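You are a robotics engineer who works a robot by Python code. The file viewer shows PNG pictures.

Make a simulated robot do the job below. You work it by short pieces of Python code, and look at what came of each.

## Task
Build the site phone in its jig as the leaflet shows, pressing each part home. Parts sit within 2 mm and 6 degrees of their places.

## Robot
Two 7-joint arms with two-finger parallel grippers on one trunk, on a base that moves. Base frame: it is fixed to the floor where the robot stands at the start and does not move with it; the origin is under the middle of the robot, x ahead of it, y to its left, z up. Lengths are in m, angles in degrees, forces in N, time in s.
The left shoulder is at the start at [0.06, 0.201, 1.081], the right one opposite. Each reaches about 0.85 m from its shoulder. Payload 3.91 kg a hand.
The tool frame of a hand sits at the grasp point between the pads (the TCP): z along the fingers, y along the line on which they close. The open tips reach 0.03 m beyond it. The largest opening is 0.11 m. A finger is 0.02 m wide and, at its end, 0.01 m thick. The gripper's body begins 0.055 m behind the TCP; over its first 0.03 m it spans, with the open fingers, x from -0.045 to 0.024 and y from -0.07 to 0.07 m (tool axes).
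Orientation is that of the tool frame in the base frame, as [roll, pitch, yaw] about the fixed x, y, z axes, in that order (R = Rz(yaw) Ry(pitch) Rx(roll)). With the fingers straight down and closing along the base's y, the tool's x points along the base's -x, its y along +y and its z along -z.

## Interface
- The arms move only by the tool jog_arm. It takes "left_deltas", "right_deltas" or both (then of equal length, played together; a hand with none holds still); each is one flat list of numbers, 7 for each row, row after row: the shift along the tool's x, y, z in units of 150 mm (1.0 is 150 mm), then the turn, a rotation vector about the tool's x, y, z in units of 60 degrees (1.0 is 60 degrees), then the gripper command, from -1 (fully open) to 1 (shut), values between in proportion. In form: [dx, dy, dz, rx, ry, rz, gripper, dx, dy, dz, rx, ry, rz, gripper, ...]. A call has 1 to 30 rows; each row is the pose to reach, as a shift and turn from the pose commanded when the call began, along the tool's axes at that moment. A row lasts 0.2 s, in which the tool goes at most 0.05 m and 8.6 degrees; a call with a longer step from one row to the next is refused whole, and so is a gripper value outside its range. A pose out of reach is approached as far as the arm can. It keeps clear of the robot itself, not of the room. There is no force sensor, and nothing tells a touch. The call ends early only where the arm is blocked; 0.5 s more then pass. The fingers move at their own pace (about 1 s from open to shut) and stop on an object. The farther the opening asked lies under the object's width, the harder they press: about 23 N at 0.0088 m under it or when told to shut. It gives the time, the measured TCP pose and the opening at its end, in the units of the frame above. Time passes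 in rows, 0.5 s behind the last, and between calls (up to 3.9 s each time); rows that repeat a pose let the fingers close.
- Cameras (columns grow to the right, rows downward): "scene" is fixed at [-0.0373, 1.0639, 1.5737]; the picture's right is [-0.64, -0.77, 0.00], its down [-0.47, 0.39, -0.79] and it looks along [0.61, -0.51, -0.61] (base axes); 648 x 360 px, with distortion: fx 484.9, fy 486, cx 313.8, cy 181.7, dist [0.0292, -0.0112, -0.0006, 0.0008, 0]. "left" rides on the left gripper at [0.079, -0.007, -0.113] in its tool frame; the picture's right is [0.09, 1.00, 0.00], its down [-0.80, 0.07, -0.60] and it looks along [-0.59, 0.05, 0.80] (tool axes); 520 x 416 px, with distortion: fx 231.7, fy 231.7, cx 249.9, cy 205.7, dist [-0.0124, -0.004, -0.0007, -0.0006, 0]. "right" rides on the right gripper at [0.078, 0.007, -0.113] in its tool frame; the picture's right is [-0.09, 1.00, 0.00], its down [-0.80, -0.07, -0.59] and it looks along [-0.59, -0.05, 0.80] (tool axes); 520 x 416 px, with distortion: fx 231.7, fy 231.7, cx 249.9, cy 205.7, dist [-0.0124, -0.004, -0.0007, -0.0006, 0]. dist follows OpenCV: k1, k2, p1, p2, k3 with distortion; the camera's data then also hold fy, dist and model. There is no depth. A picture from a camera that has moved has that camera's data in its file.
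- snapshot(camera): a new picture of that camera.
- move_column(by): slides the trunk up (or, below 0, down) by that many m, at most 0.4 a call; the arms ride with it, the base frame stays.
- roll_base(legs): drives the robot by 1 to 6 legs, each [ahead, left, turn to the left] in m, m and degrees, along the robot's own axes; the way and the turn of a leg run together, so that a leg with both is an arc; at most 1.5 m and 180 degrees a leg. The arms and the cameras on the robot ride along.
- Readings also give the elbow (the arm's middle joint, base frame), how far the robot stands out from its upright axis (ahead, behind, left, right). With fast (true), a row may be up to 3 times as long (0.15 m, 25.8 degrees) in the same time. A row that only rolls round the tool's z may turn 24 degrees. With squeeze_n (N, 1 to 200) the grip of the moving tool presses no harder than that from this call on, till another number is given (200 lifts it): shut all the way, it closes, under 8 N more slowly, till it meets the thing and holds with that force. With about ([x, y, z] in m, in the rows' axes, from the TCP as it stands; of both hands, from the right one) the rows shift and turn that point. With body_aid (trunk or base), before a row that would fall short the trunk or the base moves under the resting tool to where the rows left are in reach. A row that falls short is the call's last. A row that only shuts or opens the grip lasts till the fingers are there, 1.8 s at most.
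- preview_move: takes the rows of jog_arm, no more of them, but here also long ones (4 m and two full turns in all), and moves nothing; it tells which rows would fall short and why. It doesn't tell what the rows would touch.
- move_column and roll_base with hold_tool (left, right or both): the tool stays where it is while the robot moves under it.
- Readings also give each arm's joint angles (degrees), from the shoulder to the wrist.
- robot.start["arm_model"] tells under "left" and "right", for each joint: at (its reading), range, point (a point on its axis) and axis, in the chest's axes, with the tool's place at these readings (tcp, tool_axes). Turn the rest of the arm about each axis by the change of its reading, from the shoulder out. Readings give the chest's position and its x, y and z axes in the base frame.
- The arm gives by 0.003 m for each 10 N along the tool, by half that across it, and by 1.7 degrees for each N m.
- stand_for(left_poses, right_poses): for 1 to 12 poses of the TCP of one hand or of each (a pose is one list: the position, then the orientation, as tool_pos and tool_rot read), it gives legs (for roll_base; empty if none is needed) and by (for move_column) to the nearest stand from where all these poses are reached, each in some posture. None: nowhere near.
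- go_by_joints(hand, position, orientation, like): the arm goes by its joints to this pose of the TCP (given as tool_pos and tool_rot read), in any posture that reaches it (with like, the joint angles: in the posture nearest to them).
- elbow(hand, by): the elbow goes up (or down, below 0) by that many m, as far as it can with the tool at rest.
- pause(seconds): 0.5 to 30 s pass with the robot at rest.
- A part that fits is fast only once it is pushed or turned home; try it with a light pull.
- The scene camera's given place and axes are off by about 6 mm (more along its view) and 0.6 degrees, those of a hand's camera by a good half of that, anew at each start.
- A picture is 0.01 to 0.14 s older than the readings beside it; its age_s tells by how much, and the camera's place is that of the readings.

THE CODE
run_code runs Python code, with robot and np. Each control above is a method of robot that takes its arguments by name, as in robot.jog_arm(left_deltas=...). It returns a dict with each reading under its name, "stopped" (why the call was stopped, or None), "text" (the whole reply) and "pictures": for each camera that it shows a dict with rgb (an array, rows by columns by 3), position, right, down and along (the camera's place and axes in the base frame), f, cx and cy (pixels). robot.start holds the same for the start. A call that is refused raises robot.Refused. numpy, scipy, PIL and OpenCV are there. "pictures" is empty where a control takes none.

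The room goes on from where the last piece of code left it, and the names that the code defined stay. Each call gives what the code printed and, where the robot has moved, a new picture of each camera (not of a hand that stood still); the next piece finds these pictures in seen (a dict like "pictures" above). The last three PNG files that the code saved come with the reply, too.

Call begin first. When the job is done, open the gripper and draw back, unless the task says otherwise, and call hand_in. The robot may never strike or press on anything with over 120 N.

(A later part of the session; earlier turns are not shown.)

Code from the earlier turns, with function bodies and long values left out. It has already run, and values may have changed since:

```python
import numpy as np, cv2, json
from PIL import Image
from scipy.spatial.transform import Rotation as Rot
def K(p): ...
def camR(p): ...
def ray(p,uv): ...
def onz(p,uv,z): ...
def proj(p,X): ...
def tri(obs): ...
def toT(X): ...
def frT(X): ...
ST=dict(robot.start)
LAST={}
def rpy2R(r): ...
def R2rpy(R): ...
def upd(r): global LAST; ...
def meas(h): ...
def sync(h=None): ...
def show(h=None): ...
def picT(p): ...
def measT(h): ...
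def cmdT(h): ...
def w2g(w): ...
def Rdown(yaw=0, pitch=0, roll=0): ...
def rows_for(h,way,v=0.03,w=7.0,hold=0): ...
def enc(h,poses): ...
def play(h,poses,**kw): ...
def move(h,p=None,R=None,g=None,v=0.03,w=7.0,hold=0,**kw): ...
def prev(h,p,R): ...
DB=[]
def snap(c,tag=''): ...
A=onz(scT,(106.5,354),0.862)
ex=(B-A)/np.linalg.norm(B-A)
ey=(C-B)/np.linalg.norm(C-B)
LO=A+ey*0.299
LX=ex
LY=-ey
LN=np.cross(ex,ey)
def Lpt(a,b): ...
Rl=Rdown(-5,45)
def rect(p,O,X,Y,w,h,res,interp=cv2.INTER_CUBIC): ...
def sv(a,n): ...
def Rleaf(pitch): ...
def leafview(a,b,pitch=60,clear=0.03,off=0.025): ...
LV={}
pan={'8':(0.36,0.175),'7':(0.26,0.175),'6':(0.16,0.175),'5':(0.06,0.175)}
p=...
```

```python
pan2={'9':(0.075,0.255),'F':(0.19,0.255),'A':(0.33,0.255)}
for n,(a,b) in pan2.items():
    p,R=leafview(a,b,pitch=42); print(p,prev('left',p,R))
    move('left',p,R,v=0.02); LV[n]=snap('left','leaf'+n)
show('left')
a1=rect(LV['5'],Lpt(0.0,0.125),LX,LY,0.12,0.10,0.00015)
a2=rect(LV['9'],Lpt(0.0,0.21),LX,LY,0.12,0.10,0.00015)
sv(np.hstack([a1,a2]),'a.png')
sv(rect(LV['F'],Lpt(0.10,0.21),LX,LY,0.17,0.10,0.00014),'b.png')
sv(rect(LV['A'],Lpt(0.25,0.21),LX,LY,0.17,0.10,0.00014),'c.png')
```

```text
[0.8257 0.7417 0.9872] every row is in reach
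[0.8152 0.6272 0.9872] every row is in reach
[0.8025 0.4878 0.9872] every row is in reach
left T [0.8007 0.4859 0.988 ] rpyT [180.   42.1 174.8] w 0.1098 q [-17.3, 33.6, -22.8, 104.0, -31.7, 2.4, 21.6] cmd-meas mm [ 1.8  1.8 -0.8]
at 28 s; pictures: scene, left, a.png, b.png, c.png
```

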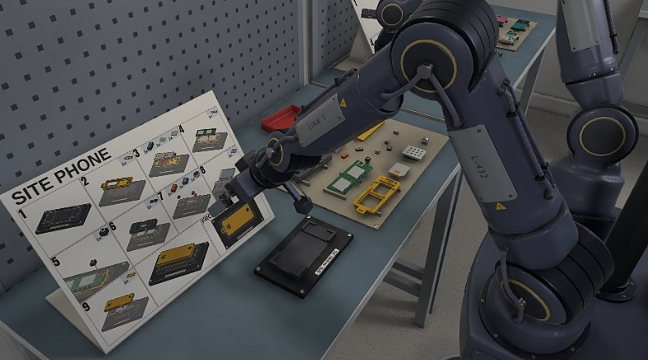

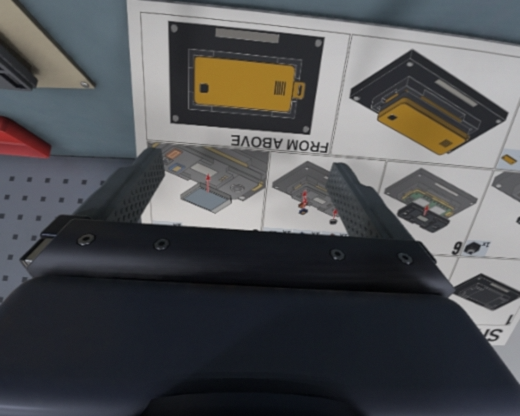

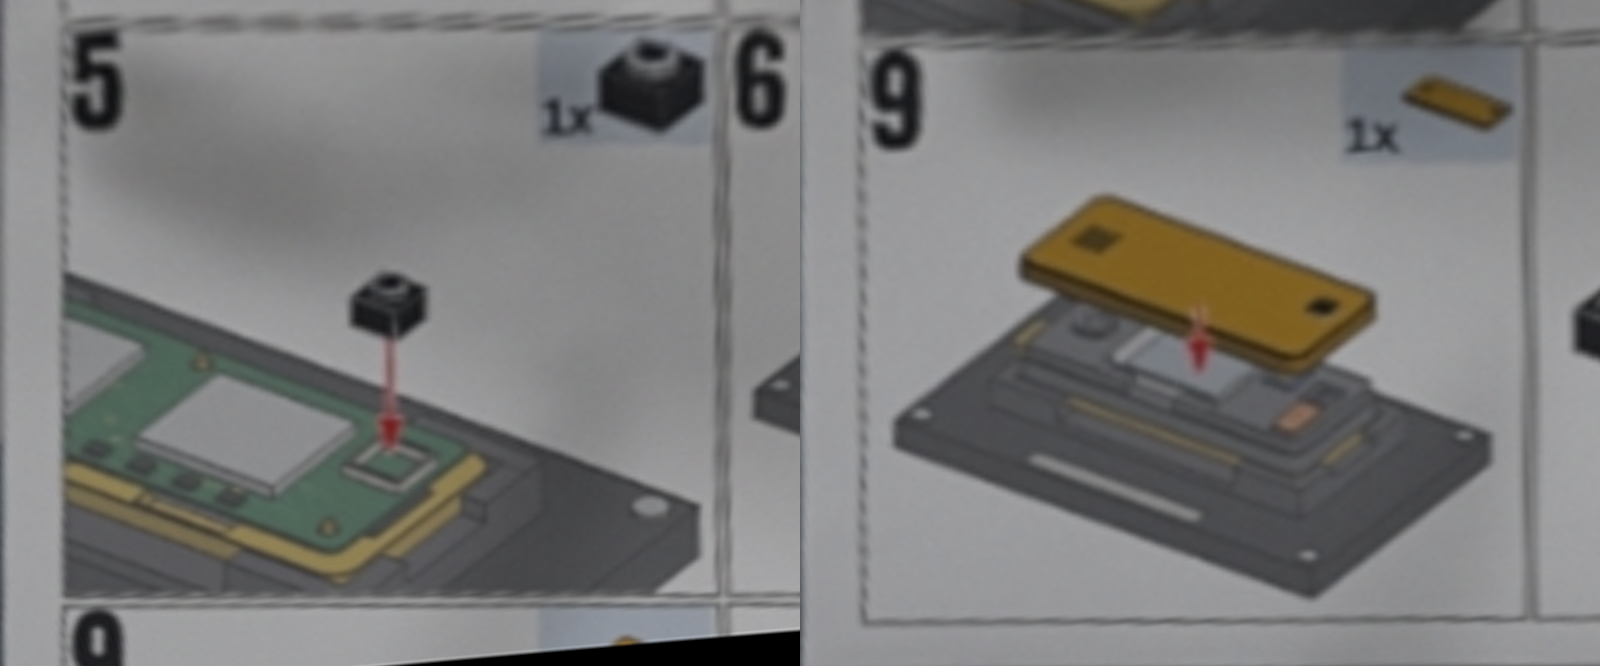

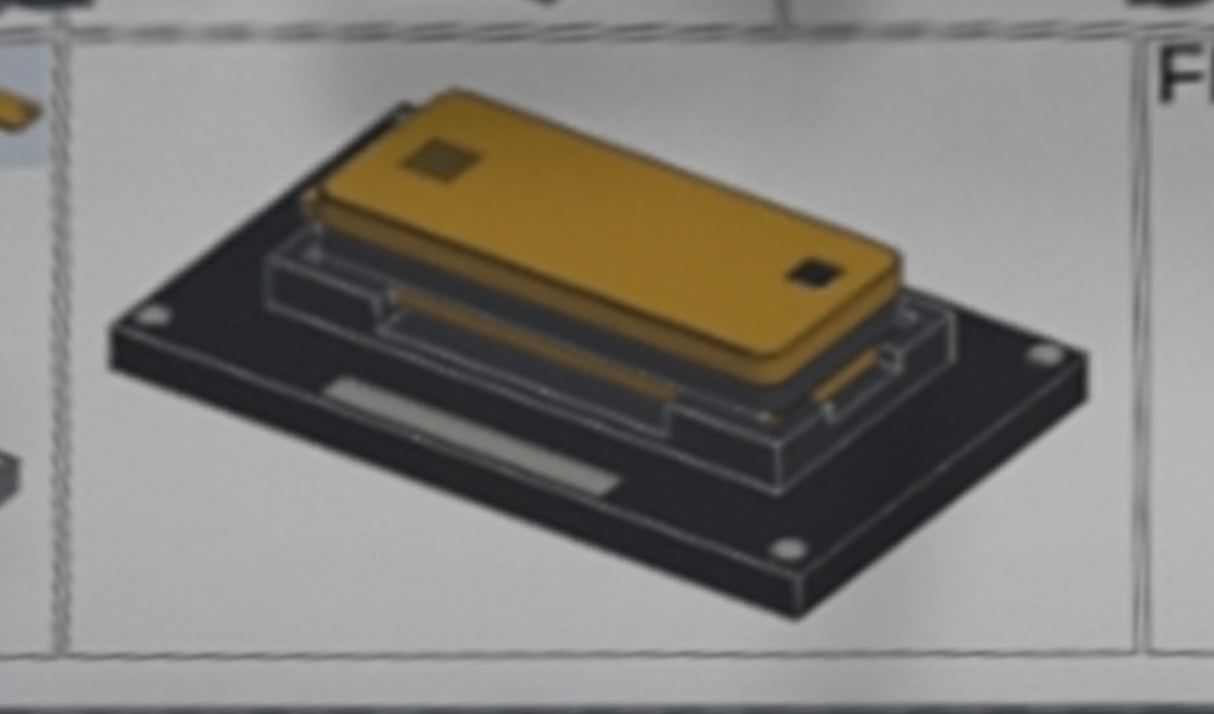

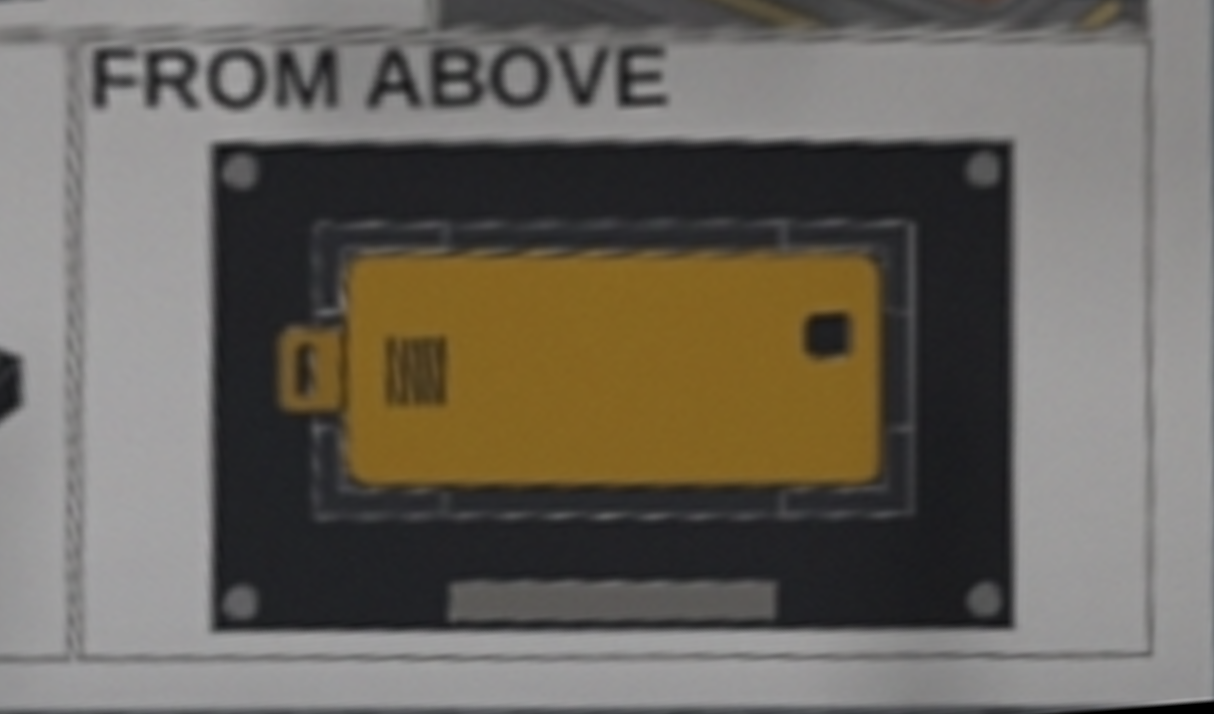

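```python
move('left',[0.74,0.48,1.03],Rdown(-3,30),v=0.02)
move('left',[0.71,0.45,0.96],Rdown(0,5),v=0.02)
jl=snap('left','jig')
move('right',[0.70,0.20,0.96],Rdown(0,5),v=0.02)
m1=snap('right','mat')
show()
def top(p,u,v,z,su,sv_,res=0.0002,**k):
    # view as the robot sees it: up=+u, right=-v ; centre (u,v)
    return rect(p,np.array([u+su/2,v+sv_/2,z]),np.array([0,-1.,0]),np.array([-1.,0,0]),sv_,su,res,**k)
sv(top(jl,0.675,0.445,0.88,0.16,0.24),'a.png')
sv(top(m1,0.68,0.20,0.88,0.18,0.26),'b.png')
for p in DB[1:]:
    t,R=p['tool']; print(p['cam'],R.T@(p['position']-t),R.T@p['right'],R.T@p['along'],p['age_s'])
```

```text
left T [0.7086 0.4505 0.9622] rpyT [180.    4.9 179.9] w 0.1098 q [-14.4, 34.8, -9.9, 96.8, -20.2, 47.7, 19.3] cmd-meas mm [ 1.4 -0.5 -2.2]
right T [0.6999 0.1975 0.9586] rpyT [-179.9    5.1  179.8] w 0.11 q [-17.2, 40.5, 3.2, 94.7, -29.9, 50.7, 38.7] cmd-meas mm [0.1 2.5 1.4]
left [ 0.0793 -0.0075 -0.1135] [ 0.088   0.9962 -0.0014] [-0.5947  0.0536  0.8021] 0.019
left [ 0.0784 -0.0082 -0.1145] [0.0891 0.9959 0.0005] [-0.5932  0.0528  0.8033] 0.037
left [ 0.0799 -0.0075 -0.1157] [ 0.0858  0.9963 -0.0003] [-0.5937  0.0514  0.8031] 0.023
left [ 0.0788 -0.0082 -0.1133] [0.0869 0.9961 0.0032] [-0.5923  0.0491  0.8042] 0.041
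left [ 0.0778 -0.0077 -0.1134] [ 0.0863  0.9963 -0.0004] [-0.5923  0.0515  0.8041] 0.043
left [ 0.0789 -0.0089 -0.1127] [ 0.0899  0.996  -0.0049] [-0.5929  0.0575  0.8032] 0.045
left [ 0.079  -0.0081 -0.1129] [ 0.0881  0.9961 -0.0018] [-0.5949  0.0541  0.802 ] 0.031
left [ 0.0799 -0.0073 -0.1141] [ 0.0899  0.996  -0.0017] [-0.5901  0.0546  0.8055] 0.032
left [ 0.0793 -0.008  -0.1131] [ 0.0875  0.9962 -0.0016] [-0.5914  0.0533  0.8047] 0.051
left [ 0.0784 -0.0092 -0.1136] [ 0.087   0.9962 -0.0032] [-0.5893  0.0541  0.806 ] 0.037
left [ 0.0794 -0.0072 -0.1123] [0.0853 0.9964 0.0007] [-0.5932  0.0502  0.8036] 0.023
right [ 0.0788  0.007  -0.1142] [-0.0864  0.9963 -0.0012] [-0.5927 -0.0504  0.8039] 0.036
at 33 s; pictures: scene, right, left, a.png, b.png
```

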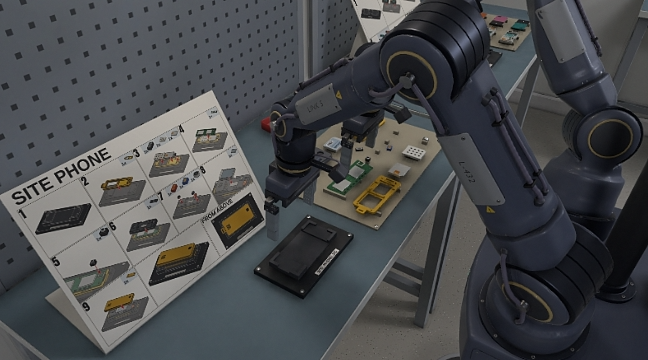

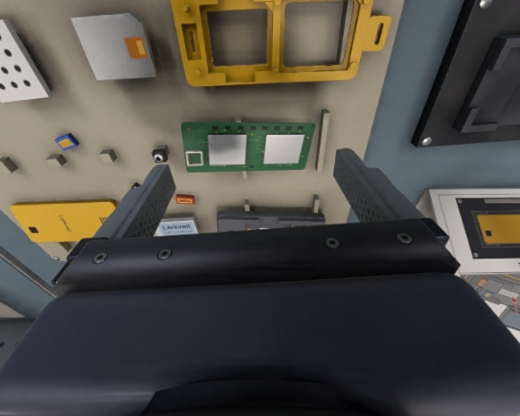

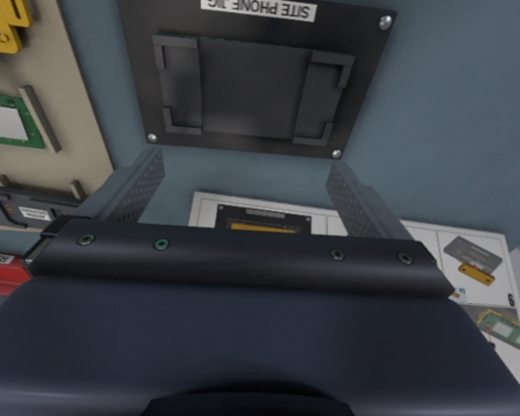

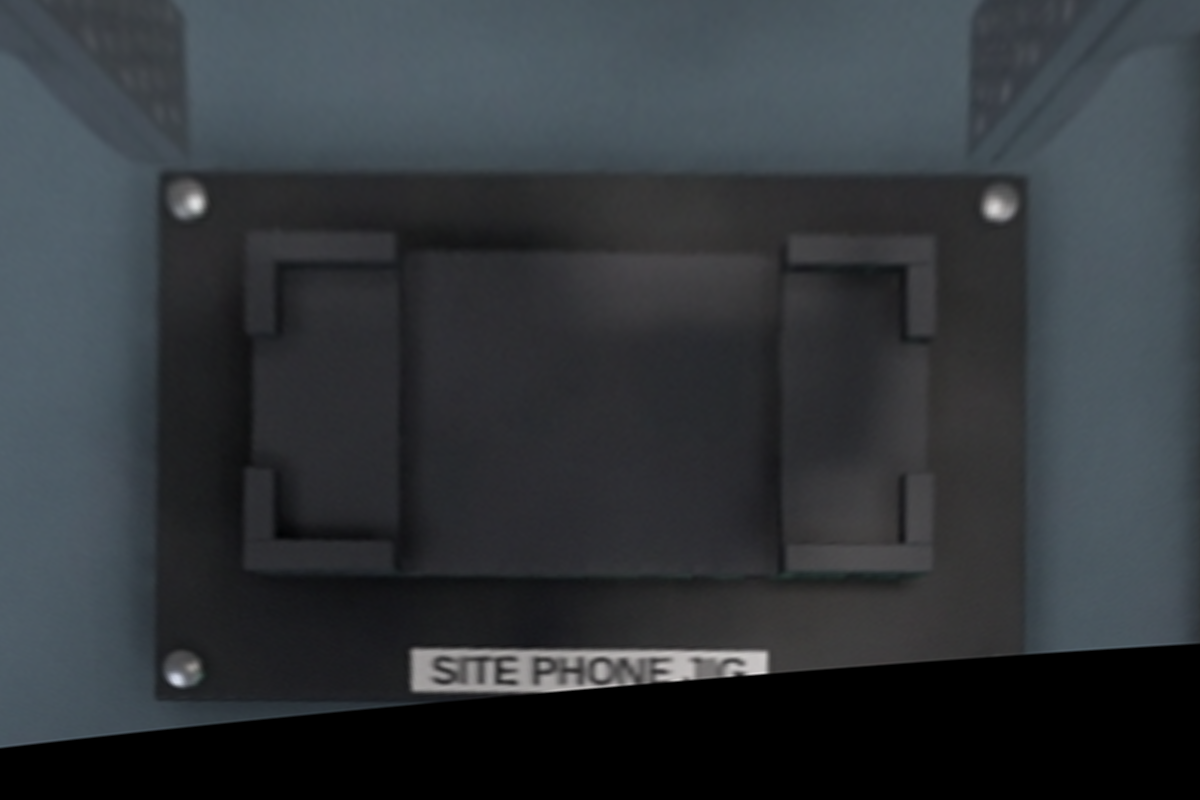

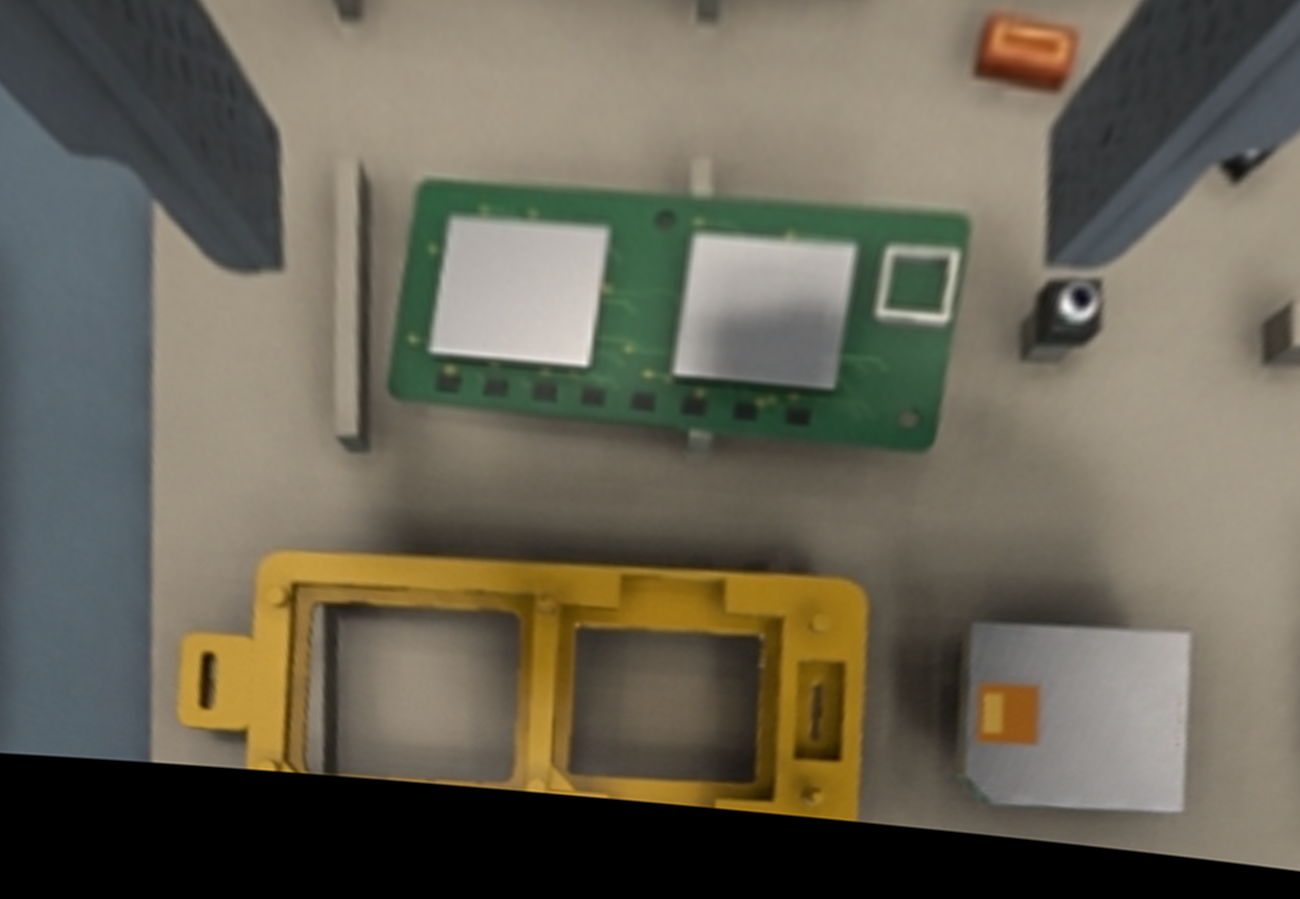

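```python
M={}
for n,(u,v) in dict(a=(0.66,0.20),b=(0.66,0.04),c=(0.66,-0.05),d=(0.76,-0.0),e=(0.76,0.10),f=(0.84,0.05),g=(0.84,0.19)).items():
    pitch=10 if u>0.8 else 5
    p=[u+0.01,v,0.955]
    t=prev('right',p,Rdown(0,pitch))
    if 'every row' not in t: print(n,t); continue
    move('right',p,Rdown(0,pitch),v=0.025); M[n]=snap('right','mat'+n)
show('right')
sv(top(M['b'],0.65,0.03,0.88,0.16,0.26),'a.png')
sv(top(M['e'],0.75,0.07,0.87,0.16,0.26),'b.png')
sv(np.vstack([top(M['f'],0.82,0.05,0.88,0.11,0.26),top(M['g'],0.82,0.19,0.88,0.11,0.26)]),'c.png')
```

```text
right T [0.8504 0.188  0.9564] rpyT [ 179.9   10.1 -179.9] w 0.11 q [-13.1, 58.2, 2.1, 59.5, -27.3, 59.7, 25.3] cmd-meas mm [-0.4  2.  -1.4]
at 45 s; pictures: scene, right, a.png, b.png, c.png
```

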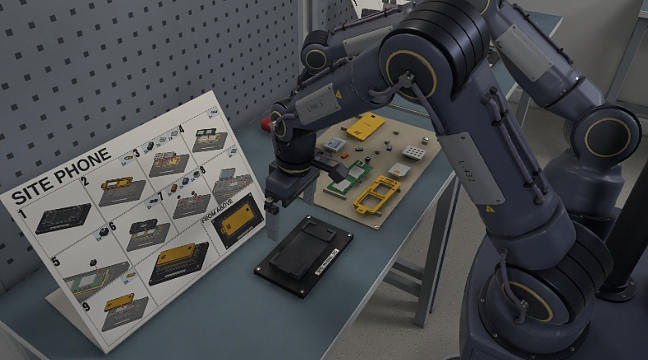

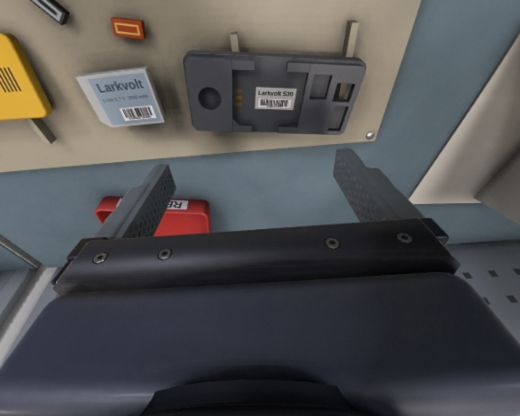

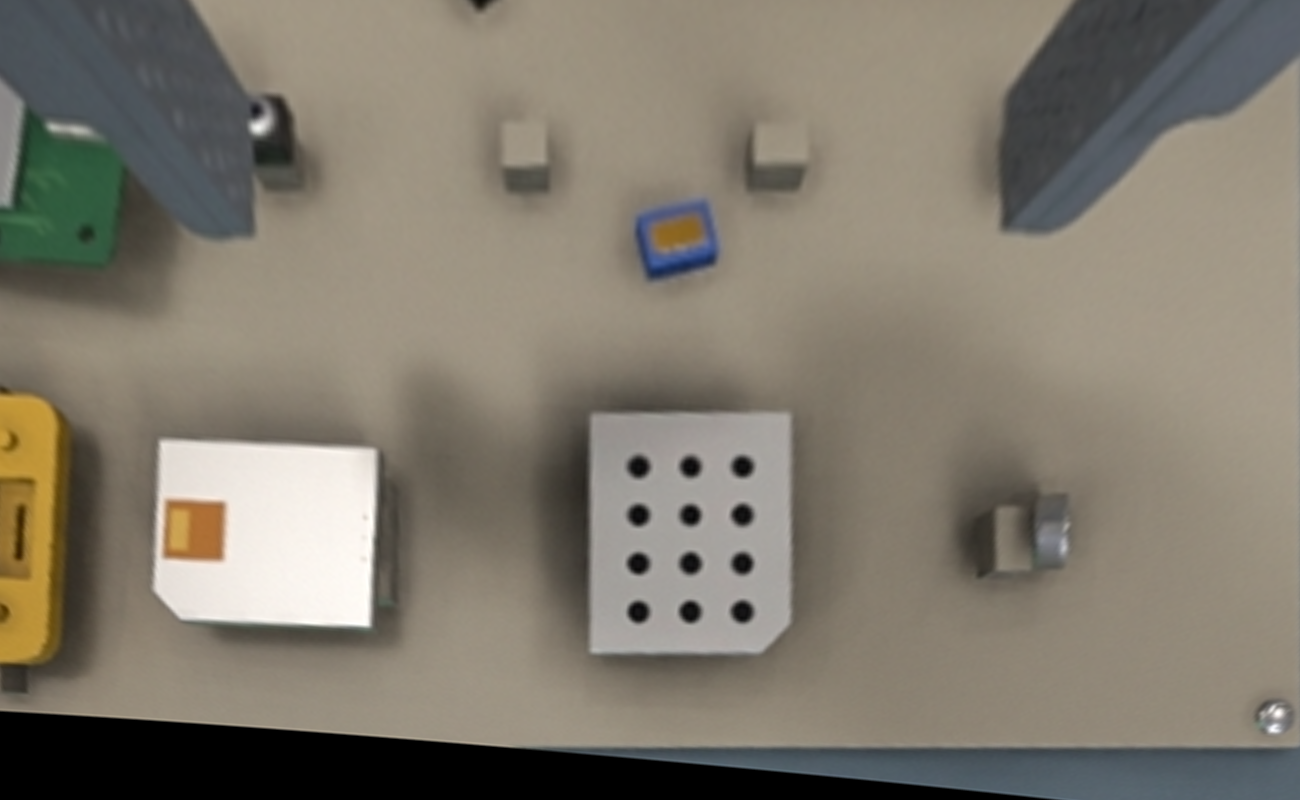

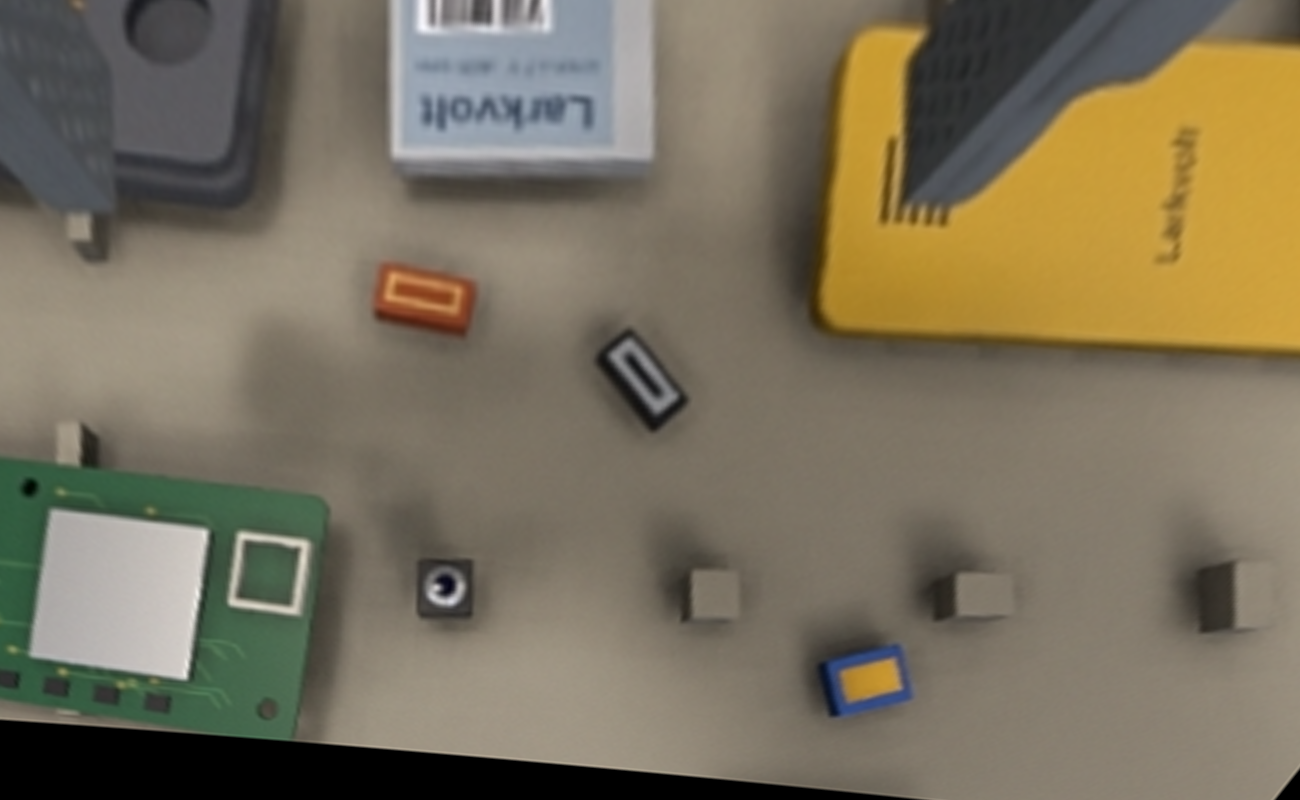

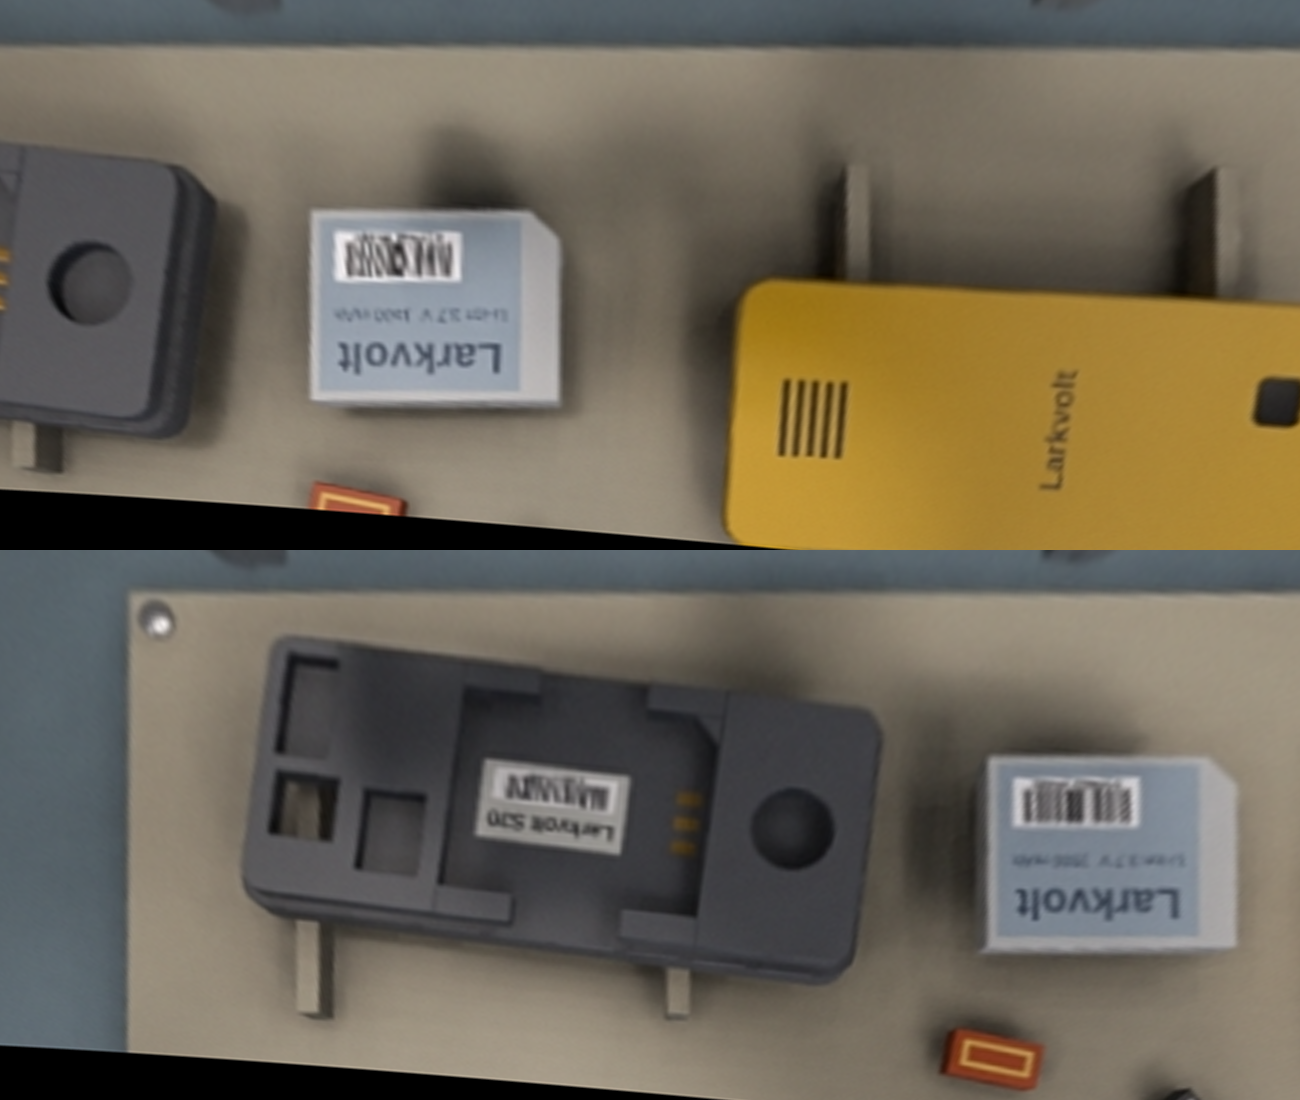

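```python
CAMT={'right':np.array([0.078,0.007,-0.113]),'left':np.array([0.079,-0.007,-0.113])}
def viewpose(h,X,R,dx=-0.25,dy=0.0,ztip=0.92):
    # pose so that X lies along tool direction (dx,dy,1) from the camera and the lowest fingertip is at ztip
    d=R@np.array([dx,dy,1.0]); cam=CAMT[h]
    pts=np.array([[a,b,0.03] for a in(-0.01,0.01) for b in(-0.065,0.065)]+[[0.11,0,-0.113]]+[[a,b,-0.055] for a in(-0.045,0.024) for b in(-0.07,0.07)])
    low=((pts-cam)@R.T)[:,2].min()
    cz=ztip-low; c=np.array(X)+d*(cz-X[2])/d[2]
    return c-R@cam
move('left',[0.62,0.58,1.02],Rdown(0,5),v=0.03)
KP=np.array([0.623,0.021,0.88])
CAL=[]
views=[(0,0,0,-0.2,0),(0,0,0,-0.55,0),(0,25,0,-0.2,0.3),(0,25,0,-0.3,-0.3),(0,5,22,-0.25,0),(0,5,-22,-0.25,0),(35,10,0,-0.2,0),(70,10,0,-0.25,0),(90,0,0,-0.5,0),(90,25,0,-0.2,0),(45,-12,0,-0.3,0.2),(0,-12,0,-0.4,-0.2),(-35,5,0,-0.3,0.2),(-70,10,0,-0.25,0),(-90,0,0,-0.5,0),(-45,25,0,-0.2,0),(0,0,0,-0.3,0)]
move('right',[0.72,0.08,0.99],Rdown(0,5))
for (y,pi,ro,dx,dy) in views:
    R=Rdown(y,pi,ro); p=viewpose('right',KP,R,dx,dy,0.925)
    t=prev('right',p,R)
    if 'every row' not in t: print(y,pi,ro,t); continue
    if not move('right',p,R,v=0.025,hold=1): break
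    CAL.append(snap('right','cal'))
    print(y,pi,ro,np.round((cmdT('right')[0]-measT('right')[0])*1000,1),ST['right_joint angles'],ST['chest position'])
sv(np.vstack([np.hstack([top(CAL[min(i*6+j,len(CAL)-1)],0.623,0.021,0.88,0.07,0.07,res=0.0003) for j in range(6)]) for i in range(3)]),'a.png')
```

```text
0 0 0 [ 1.   0.5 -1.5] [4.8, 28.4, 1.1, 101.7, -26.3, 51.7, 12.5] [0.1095, 0.3285, 1.0809]
0 0 0 [ 0.8  0.  -0.4] [4.7, 19.9, 0.0, 115.4, -27.9, 46.6, 14.4] [0.1094, 0.3285, 1.0809]
0 25 0 [1.9 2.  0.8] [12.5, 14.5, -5.0, 123.1, -35.4, 15.1, 9.9] [0.1092, 0.3284, 1.0809]
0 25 0 [2.2 3.4 0. ] [-25.1, 17.4, -24.1, 131.8, -60.4, 14.5, 55.2] [0.1092, 0.3285, 1.0809]
0 5 22 [ 1.7  4.1 -2.8] [27.3, 20.9, 7.9, 102.4, 0.9, 53.4, -22.7] [0.1093, 0.3283, 1.0809]
0 5 -22 [1.1 0.3 0.5] [-17.7, 28.4, -5.8, 110.8, -49.0, 57.1, 45.6] [0.1084, 0.3296, 1.0789]
35 10 0 [1.2 1.5 1.5] [13.1, 23.4, 9.7, 110.7, -27.4, 40.0, -21.3] [0.1089, 0.3272, 1.0805]
70 10 0 [0.3 0.7 0.2] [21.9, 24.3, 19.3, 109.6, -25.8, 46.0, -57.4] [0.109, 0.3271, 1.0805]
90 0 0 [-0.4  1.5 -0.6] [20.9, 25.0, 18.8, 108.2, -36.0, 52.5, -70.9] [0.109, 0.3271, 1.0805]
90 25 0 [1.3 0.7 1.5] [38.0, 27.6, 29.5, 106.0, -11.0, 51.1, -94.7] [0.1091, 0.3269, 1.0805]
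45 -12 0 [ 0.   0.6 -0.1] [4.6, 36.6, 6.4, 91.3, -35.0, 67.2, -24.6] [0.1089, 0.3282, 1.0807]
0 -12 0 [3.1 1.  1.6] [-0.8, 32.7, 0.2, 98.8, -22.2, 63.4, 15.5] [0.1087, 0.328, 1.0807]
-35 5 0 [ 2.2 -0.3 -1.4] [-0.8, 18.9, -12.1, 115.0, -27.3, 41.0, 43.5] [0.1089, 0.3277, 1.081]
-70 10 0 [-0.1 -0.9  1.5] [-16.0, 24.2, -21.6, 113.4, -30.9, 42.6, 88.2] [0.109, 0.3282, 1.081]
-90 0 0 [1.1 1.6 1. ] [-15.2, 24.4, -20.0, 112.6, -16.8, 44.4, 98.5] [0.1091, 0.328, 1.081]
-45 25 0 [-0.4  1.5 -0.8] [-26.9, 23.1, -28.1, 123.9, -60.0, 30.4, 95.4] [0.1082, 0.3284, 1.0797]
0 0 0 [3.1 2.8 0.6] [3.3, 26.0, -1.5, 105.9, -25.6, 49.4, 12.0] [0.1083, 0.3283, 1.0797]
at 77 s; pictures: scene, right, left, a.png
```

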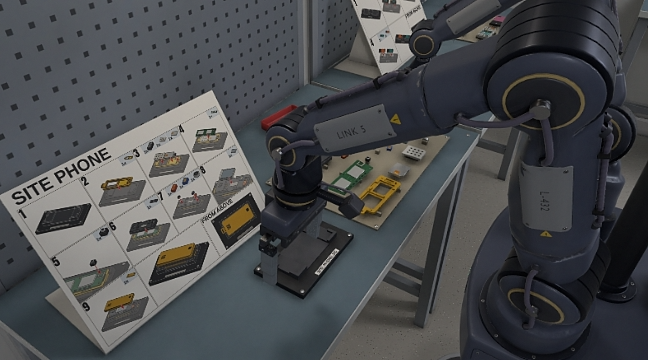

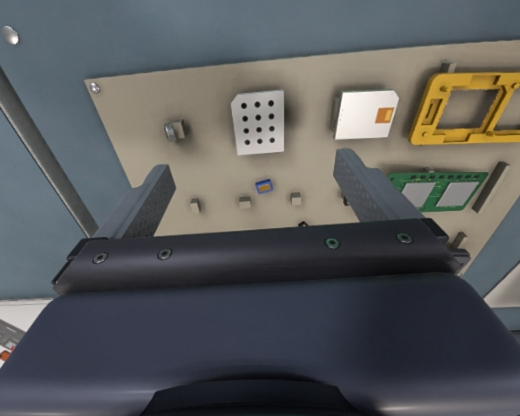

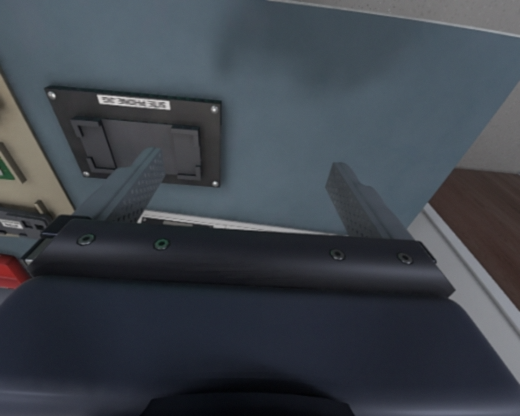

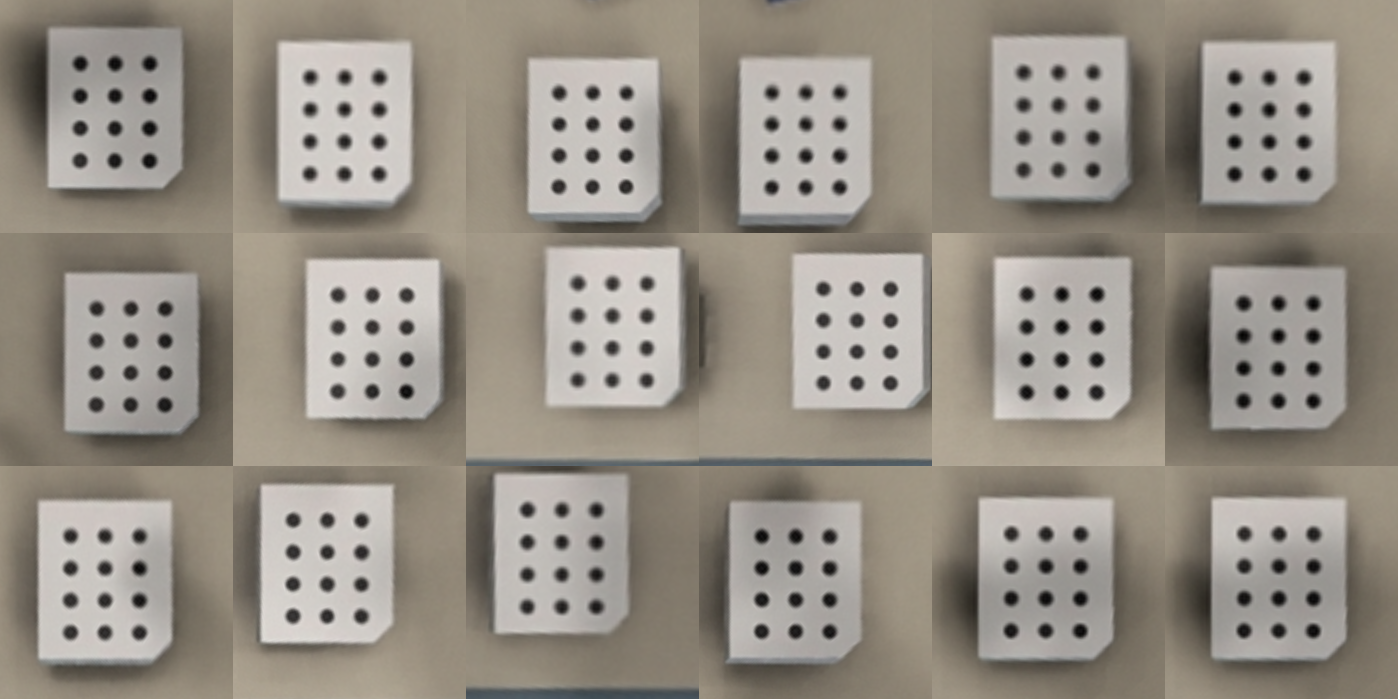

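```python
from scipy import ndimage as ndi
from scipy.optimize import least_squares
def topX(u,v,z,su,sv_,res,px):
    px=np.array(px,float); return np.stack([u+su/2-px[...,1]*res, v+sv_/2-px[...,0]*res, np.full(px.shape[:-1],z)],-1)
def kpdots(p,c=(0.623,0.021,0.88)):
    res=0.0002; im=top(p,*c,0.08,0.08,res=res).astype(float).mean(2)
    bg=ndi.grey_closing(im,size=(41,41)); dk=1-im/np.maximum(bg,1)
    lab,n=ndi.label(dk>0.45); pts=[]
    for i in range(1,n+1):
        m=lab==i
        if 150<m.sum()<700:
            ys,xs=np.nonzero(m)
            if max(np.ptp(ys),np.ptp(xs))>32: continue
            m2=ndi.binary_dilation(m,iterations=6); w=np.clip(dk-0.15,0,0.45)*m2
            pts.append(ndi.center_of_mass(w)[::-1])
    if len(pts)!=12: return None
    pts=np.array(pts); pts=pts[np.argsort(pts[:,1])].reshape(4,3,2); pts=np.array([r[np.argsort(r[:,0])] for r in pts]).reshape(12,2)
    return proj(p,topX(*c,0.08,0.08,res,pts))
obs=[(p,kpdots(p)) for p in CAL+[M['b']]]; obs=[o for o in obs if o[1] is not None]; print(len(obs))
def withpose(p,pos,R):
    q=dict(p); q['position']=pos; q['right'],q['down'],q['along']=R[:,0],R[:,1],R[:,2]; return q
def corr(p,x):
    R=camR(p); return withpose(p,p['position']+R@x[:3],R@Rot.from_rotvec(x[3:6]).as_matrix())
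grid=np.array([[1.5-i,1-j,0] for i in range(4) for j in range(3)],float)
def kpX(y): return y[:3]+(grid*[y[6],y[7],0])@Rot.from_rotvec(y[3:6]).as_matrix().T
def res1(x,obs): return np.concatenate([(proj(corr(p,x[:6]),kpX(x[6:]))-uv).ravel() for p,uv in obs])
x0=np.r_[np.zeros(6),0.623,0.021,0.88,0,0,0,0.0097,0.0104]
f=least_squares(res1,x0,args=(obs,),x_scale=0.001); print(f.x*1000,np.sqrt(np.mean(f.fun**2)))
print(np.round(f.fun.reshape(len(obs),12,2).mean(1),2).T)
# with the tool readings instead
def mountavg(ps):
    ts=[p['tool'][1].T@(p['position']-p['tool'][0]) for p in ps]; Rs=Rot.from_matrix([p['tool'][1].T@camR(p) for p in ps])
    return np.mean(ts,0),Rs.mean().as_matrix(),np.std(ts,0)
mt,mR,sd=mountavg([p for p in DB if p['cam']=='right']); print(mt,sd,mR)
obs2=[(withpose(p,p['tool'][0]+p['tool'][1]@mt,p['tool'][1]@mR),uv) for p,uv in obs]
f2=least_squares(res1,x0,args=(obs2,),x_scale=0.001); print(f2.x*1000,np.sqrt(np.mean(f2.fun**2)))
```

```text
17
[ -0.7828   0.2161   3.895  -11.7957  -3.7591   4.8066 628.8699  19.9313 871.5685   2.6418  -2.9046  -8.5418  10.0228  10.712 ] 0.8709452564691322
[[-0.48 -0.9   0.02 -0.17  0.43 -0.62 -0.25  1.63  0.06 -0.11  0.91 -0.15 -0.11 -0.    0.43 -0.69  0.14]
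 [-2.03  0.29  1.7  -0.42  0.84  0.95 -1.59 -0.14  0.93 -0.09  1.66  0.18  0.09 -0.27 -1.75 -1.    0.7 ]]
[ 0.0783  0.0071 -0.1135] [0.001  0.0008 0.0007] [[-0.088  -0.8011 -0.5921]
 [ 0.9961 -0.0705 -0.0527]
 [ 0.0004 -0.5944  0.8042]]
[ -3.8025   7.8329   3.4396  20.0638  10.3779   8.7067 628.4978  20.0304 872.8626   5.5854   9.1211  -3.5287  10.0827  10.7879] 0.7296405753334169
at 77 s; pictures: none, as the robot has not moved
```

```python
def line(tag):
    p=snap('right','t'); d=kpdots(p).mean(0); t,R=measT('right'); c,Rc=cmdT('right')
    Rcam=camR(p)@mR.T; tc=p['position']-Rcam@mt
    print(tag,ST['time'],'read',np.round((t-c)*1000,1),np.round(np.degrees(Rot.from_matrix(R@Rc.T).as_rotvec()),2),'cam',np.round((tc-c)*1000,1),np.round(np.degrees(Rot.from_matrix(Rcam@Rc.T).as_rotvec()),2),'px',np.round(d,2),ST['right_joint angles'],ST['robot x, y, heading'])
line('now')
for i in range(3):
    upd(robot.pause(seconds=1)); line('pause')
for i in range(3):
    move('right'); line('null')
c0=cmdT('right')[0]
for d in([0.001,0,0],[0.002,0,0],[0.001,0,0],[0,0,0],[0,0.001,0],[0,0.002,0],[0,0.001,0],[0,0,0],[0,0.02,0.02],[0,0,0],[0,-0.02,0.02],[0,0,0]):
    move('right',c0+d); line(str(d))
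print(LAST['pictures'].keys())
```

```text
now 76.8 read [-3.1 -2.8 -0.6] [0.2 0.1 0.1] cam [-0.4 -1.  -0.4] [ 0.22  0.11 -0.04] px [258.17 122.86] [3.3, 26.0, -1.5, 105.9, -25.6, 49.4, 12.0] [0.1089, 0.3258, 17.8]
pause 77.8 read [-3.2 -2.7 -0.9] [ 0.2  0.1 -0. ] cam [-0.4 -0.8 -0.8] [ 0.19  0.09 -0.12] px [258.07 122.93] [3.2, 26.0, -1.5, 106.0, -25.6, 49.3, 12.1] [0.1089, 0.3258, 17.8]
pause 78.8 read [-3.1 -2.7 -0.9] [ 0.2  0.1 -0. ] cam [-0.4 -0.8 -0.8] [ 0.19  0.09 -0.12] px [258.08 122.92] [3.2, 26.0, -1.5, 106.0, -25.6, 49.3, 12.1] [0.1089, 0.3258, 17.8]
pause 79.8 read [-3.1 -2.7 -0.9] [ 0.2  0.1 -0. ] cam [-0.4 -0.9 -0.8] [ 0.19  0.09 -0.12] px [258.08 122.92] [3.2, 26.0, -1.5, 106.0, -25.6, 49.3, 12.1] [0.1089, 0.3258, 17.8]
null 80.1 read [-3.1 -2.7 -0.9] [ 0.2  0.1 -0. ] cam [-0.4 -0.9 -0.8] [ 0.19  0.09 -0.12] px [258.09 122.93] [3.2, 26.0, -1.5, 106.0, -25.6, 49.3, 12.1] [0.1089, 0.3258, 17.8]
null 80.4 read [-3.1 -2.7 -0.9] [ 0.2  0.1 -0. ] cam [-0.4 -0.9 -0.8] [ 0.19  0.09 -0.12] px [258.08 122.92] [3.2, 26.0, -1.5, 106.0, -25.6, 49.3, 12.1] [0.1089, 0.3258, 17.8]
null 80.7 read [-3.1 -2.7 -0.9] [ 0.2  0.1 -0. ] cam [-0.4 -0.9 -0.8] [ 0.19  0.09 -0.12] px [258.08 122.92] [3.2, 26.0, -1.5, 106.0, -25.6, 49.3, 12.1] [0.1089, 0.3258, 17.8]
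[0.001, 0, 0] 81.2 read [-2.  -2.1 -1.1] [ 0.2  0.1 -0. ] cam [-1.  -1.1 -1. ] [ 0.2   0.18 -0.08] px [257.92 122.15] [3.2, 26.2, -1.5, 105.8, -25.6, 49.3, 12.1] [0.1089, 0.3258, 17.8]
[0.002, 0, 0] 81.7 read [-1.3 -1.  -0.9] [ 0.2  0.1 -0. ] cam [-1.  -0.5 -0.3] [ 0.23  0.01 -0.11] px [257.84 120.32] [3.2, 26.2, -1.5, 105.5, -25.5, 49.6, 12.0] [0.1089, 0.3258, 17.8]
[0.001, 0, 0] 82.0 read [-0.2 -0.9 -0.8] [ 0.2  0.1 -0. ] cam [ 0.1 -0.4 -0.3] [ 0.23  0.   -0.11] px [257.73 120.28] [3.2, 26.2, -1.5, 105.5, -25.5, 49.6, 12.0] [0.1089, 0.3258, 17.8]
[0, 0, 0] 82.7 read [-0.9 -0.6  0.1] [ 0.2  0.1 -0. ] cam [-1.2 -1.7 -0. ] [ 0.17  0.1  -0.16] px [258.26 121.81] [3.3, 26.0, -1.5, 105.8, -25.6, 49.5, 12.0] [0.1089, 0.3258, 17.8]
[0, 0.001, 0] 83.0 read [-1.3 -1.5  0.3] [ 0.2  0.1 -0. ] cam [-1.5 -2.5  0.3] [ 0.16  0.09 -0.18] px [258.21 122.24] [3.2, 26.0, -1.5, 105.9, -25.6, 49.5, 12.1] [0.1089, 0.3258, 17.8]
[0, 0.002, 0] 83.5 read [-1.7 -0.4  0.2] [ 0.2  0.1 -0. ] cam [-2.4 -0.9 -0.3] [ 0.26  0.1  -0.12] px [255.86 122.5 ] [2.9, 26.0, -1.5, 105.9, -25.6, 49.6, 12.4] [0.1089, 0.3258, 17.8]
[0, 0.001, 0] 84.3 read [-2.1 -2.2 -0.7] [ 0.2  0.1 -0. ] cam [-2.2 -0.3 -0.5] [ 0.22  0.11 -0.15] px [257.71 123.24] [3.1, 25.9, -1.5, 106.0, -25.6, 49.5, 12.1] [0.1089, 0.3258, 17.8]
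[0, 0, 0] 84.8 read [-2.  -1.8 -1.2] [ 0.2  0.1 -0. ] cam [-2.1  0.2 -1. ] [ 0.22  0.11 -0.16] px [258.29 123.25] [3.2, 25.9, -1.6, 106.0, -25.6, 49.4, 12.1] [0.1089, 0.3258, 17.8]
[0, 0.02, 0.02] 85.5 read [-1.7 -2.1  2.6] [ 0.1  0.1 -0. ] cam [-1.5 -1.5  1.6] [ 0.13  0.04 -0.12] px [236.64 116.61] [0.1, 24.3, -0.6, 105.2, -25.0, 53.0, 14.6] [0.1089, 0.3258, 17.8]
[0, 0, 0] 86.1 read [-2.3 -1.7  0.6] [ 0.2  0.1 -0. ] cam [-1.8 -1.9  1. ] [ 0.23  0.19 -0.14] px [258.07 123.23] [3.1, 25.8, -1.7, 106.0, -25.4, 49.5, 12.0] [0.1089, 0.3258, 17.8]
[0, -0.02, 0.02] 86.7 read [ 1.2 -2.7  1.3] [ 0.3  0.1 -0. ] cam [ 0.6 -2.3  1.4] [ 0.27  0.15 -0.06] px [280.63 110.63] [5.1, 23.5, -1.5, 103.5, -24.1, 53.3, 7.7] [0.1089, 0.3258, 17.9]
[0, 0, 0] 87.4 read [-1.6 -1.9  0.9] [ 0.1  0.1 -0. ] cam [ 0.1 -0.8 -0.1] [ 0.06  0.18 -0.05] px [258.38 120.16] [2.9, 26.1, -1.8, 105.5, -25.4, 49.7, 11.9] [0.1089, 0.3258, 17.8]
dict_keys([])
at 87 s; pictures: scene
```

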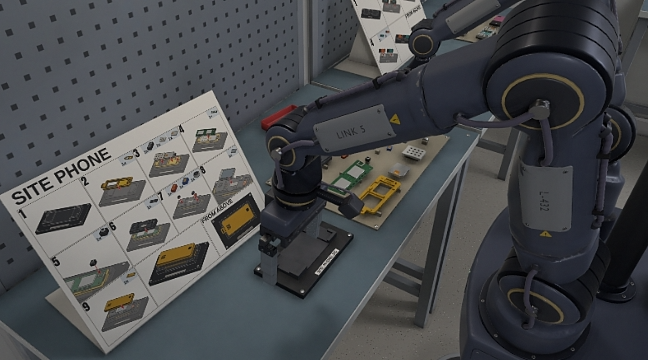

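```python
from scipy.sparse import lil_matrix
def setpose(p,pos,R):
    if 'raw' not in p: p['raw']=(np.array(p['position']),camR(p))
    p['position']=np.array(pos); p['right'],p['down'],p['along']=R[:,0].copy(),R[:,1].copy(),R[:,2].copy(); p['R']=R
def camR(p):
    Mx=np.array([p['right'],p['down'],p['along']]).T
    if abs(Mx.T@Mx-np.eye(3)).max()<1e-9: return Mx
    U,S,Vt=np.linalg.svd(Mx); return U@Vt
def raw(p): return p['raw'] if 'raw' in p else (np.array(p['position']),camR(p))
MN={h:mountavg([p for p in DB if p['cam']==h and p['tag']!='t'])[:2] for h in('left','right')}
HE={'right':np.zeros(6),'left':np.zeros(6)}
def toolprior(p):
    t1,R1=p['tool']; mt_,mR_=MN[p['cam']]; c,Rc=raw(p); R2=Rc@mR_.T; t2=c-R2@mt_
    return (t1+t2)/2, R1@Rot.from_rotvec(0.35*Rot.from_matrix(R1.T@R2).as_rotvec()).as_matrix()
def mount(h,x=None):
    x=HE[h] if x is None else x
    return MN[h][0]+x[:3], Rot.from_rotvec(x[3:]).as_matrix()@MN[h][1]
def campri(p,x=None):
    if 'tp' not in p: p['tp']=toolprior(p)
    t,R=p['tp']; a,B=mount(p['cam'],x); return t+R@a,R@B
def toolof(p):
    a,B=mount(p['cam']); R=camR(p)@B.T; return p['position']-R@a,R
# first: per-view free poses on the dots only
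def resA(x):
    he=x[:6]; X=kpX(x[6:14]); out=[]
    for i,(p,uv) in enumerate(obs):
        c,R=campri(p,he); d=x[14+6*i:20+6*i]
        out+=[((proj(withpose(p,c+d[:3],Rot.from_rotvec(d[3:]).as_matrix()@R),X)-uv)/0.05).ravel(),d[:3]/0.0005,d[3:]/np.radians(0.04)]
    return np.concatenate(out)
fA=least_squares(resA,np.r_[x0,np.zeros(6*len(obs))],x_scale=0.001)
print(fA.x[:14]*1000); print(np.sqrt(np.diag(np.linalg.inv(fA.jac.T@fA.jac)))[:14]*1000)
r_=fA.fun.reshape(len(obs),30); print('px',r_[:,:24].std()*0.05,'pos',r_[:,24:27].std(0)*0.5,'rot',r_[:,27:].std(0)*0.04)
HE['right']=fA.x[:6].copy()
for p in DB:
    if p['cam']=='right': setpose(p,*campri(p))
sv(np.vstack([top(M['g'],0.82,0.17,0.872,0.11,0.26),top(M['e'],0.745,0.08,0.86,0.11,0.26)]),'a.png')
```

```text
[ -3.7444  -1.3162   0.6504  -0.9231  -3.0985   6.4114 628.6466  20.0335 872.1824   0.3666   0.5694  -9.113   10.0692  10.7797]
[0.3658 0.3183 0.8142 0.9857 1.016  2.5332 0.1732 0.1741 0.604  1.0319 1.0071 2.5298 0.0412 0.044 ]
px 0.019904579111348224 pos [0.385  0.396  0.4772] rot [0.0088 0.0092 0.0176]
at 87 s; pictures: a.png
```

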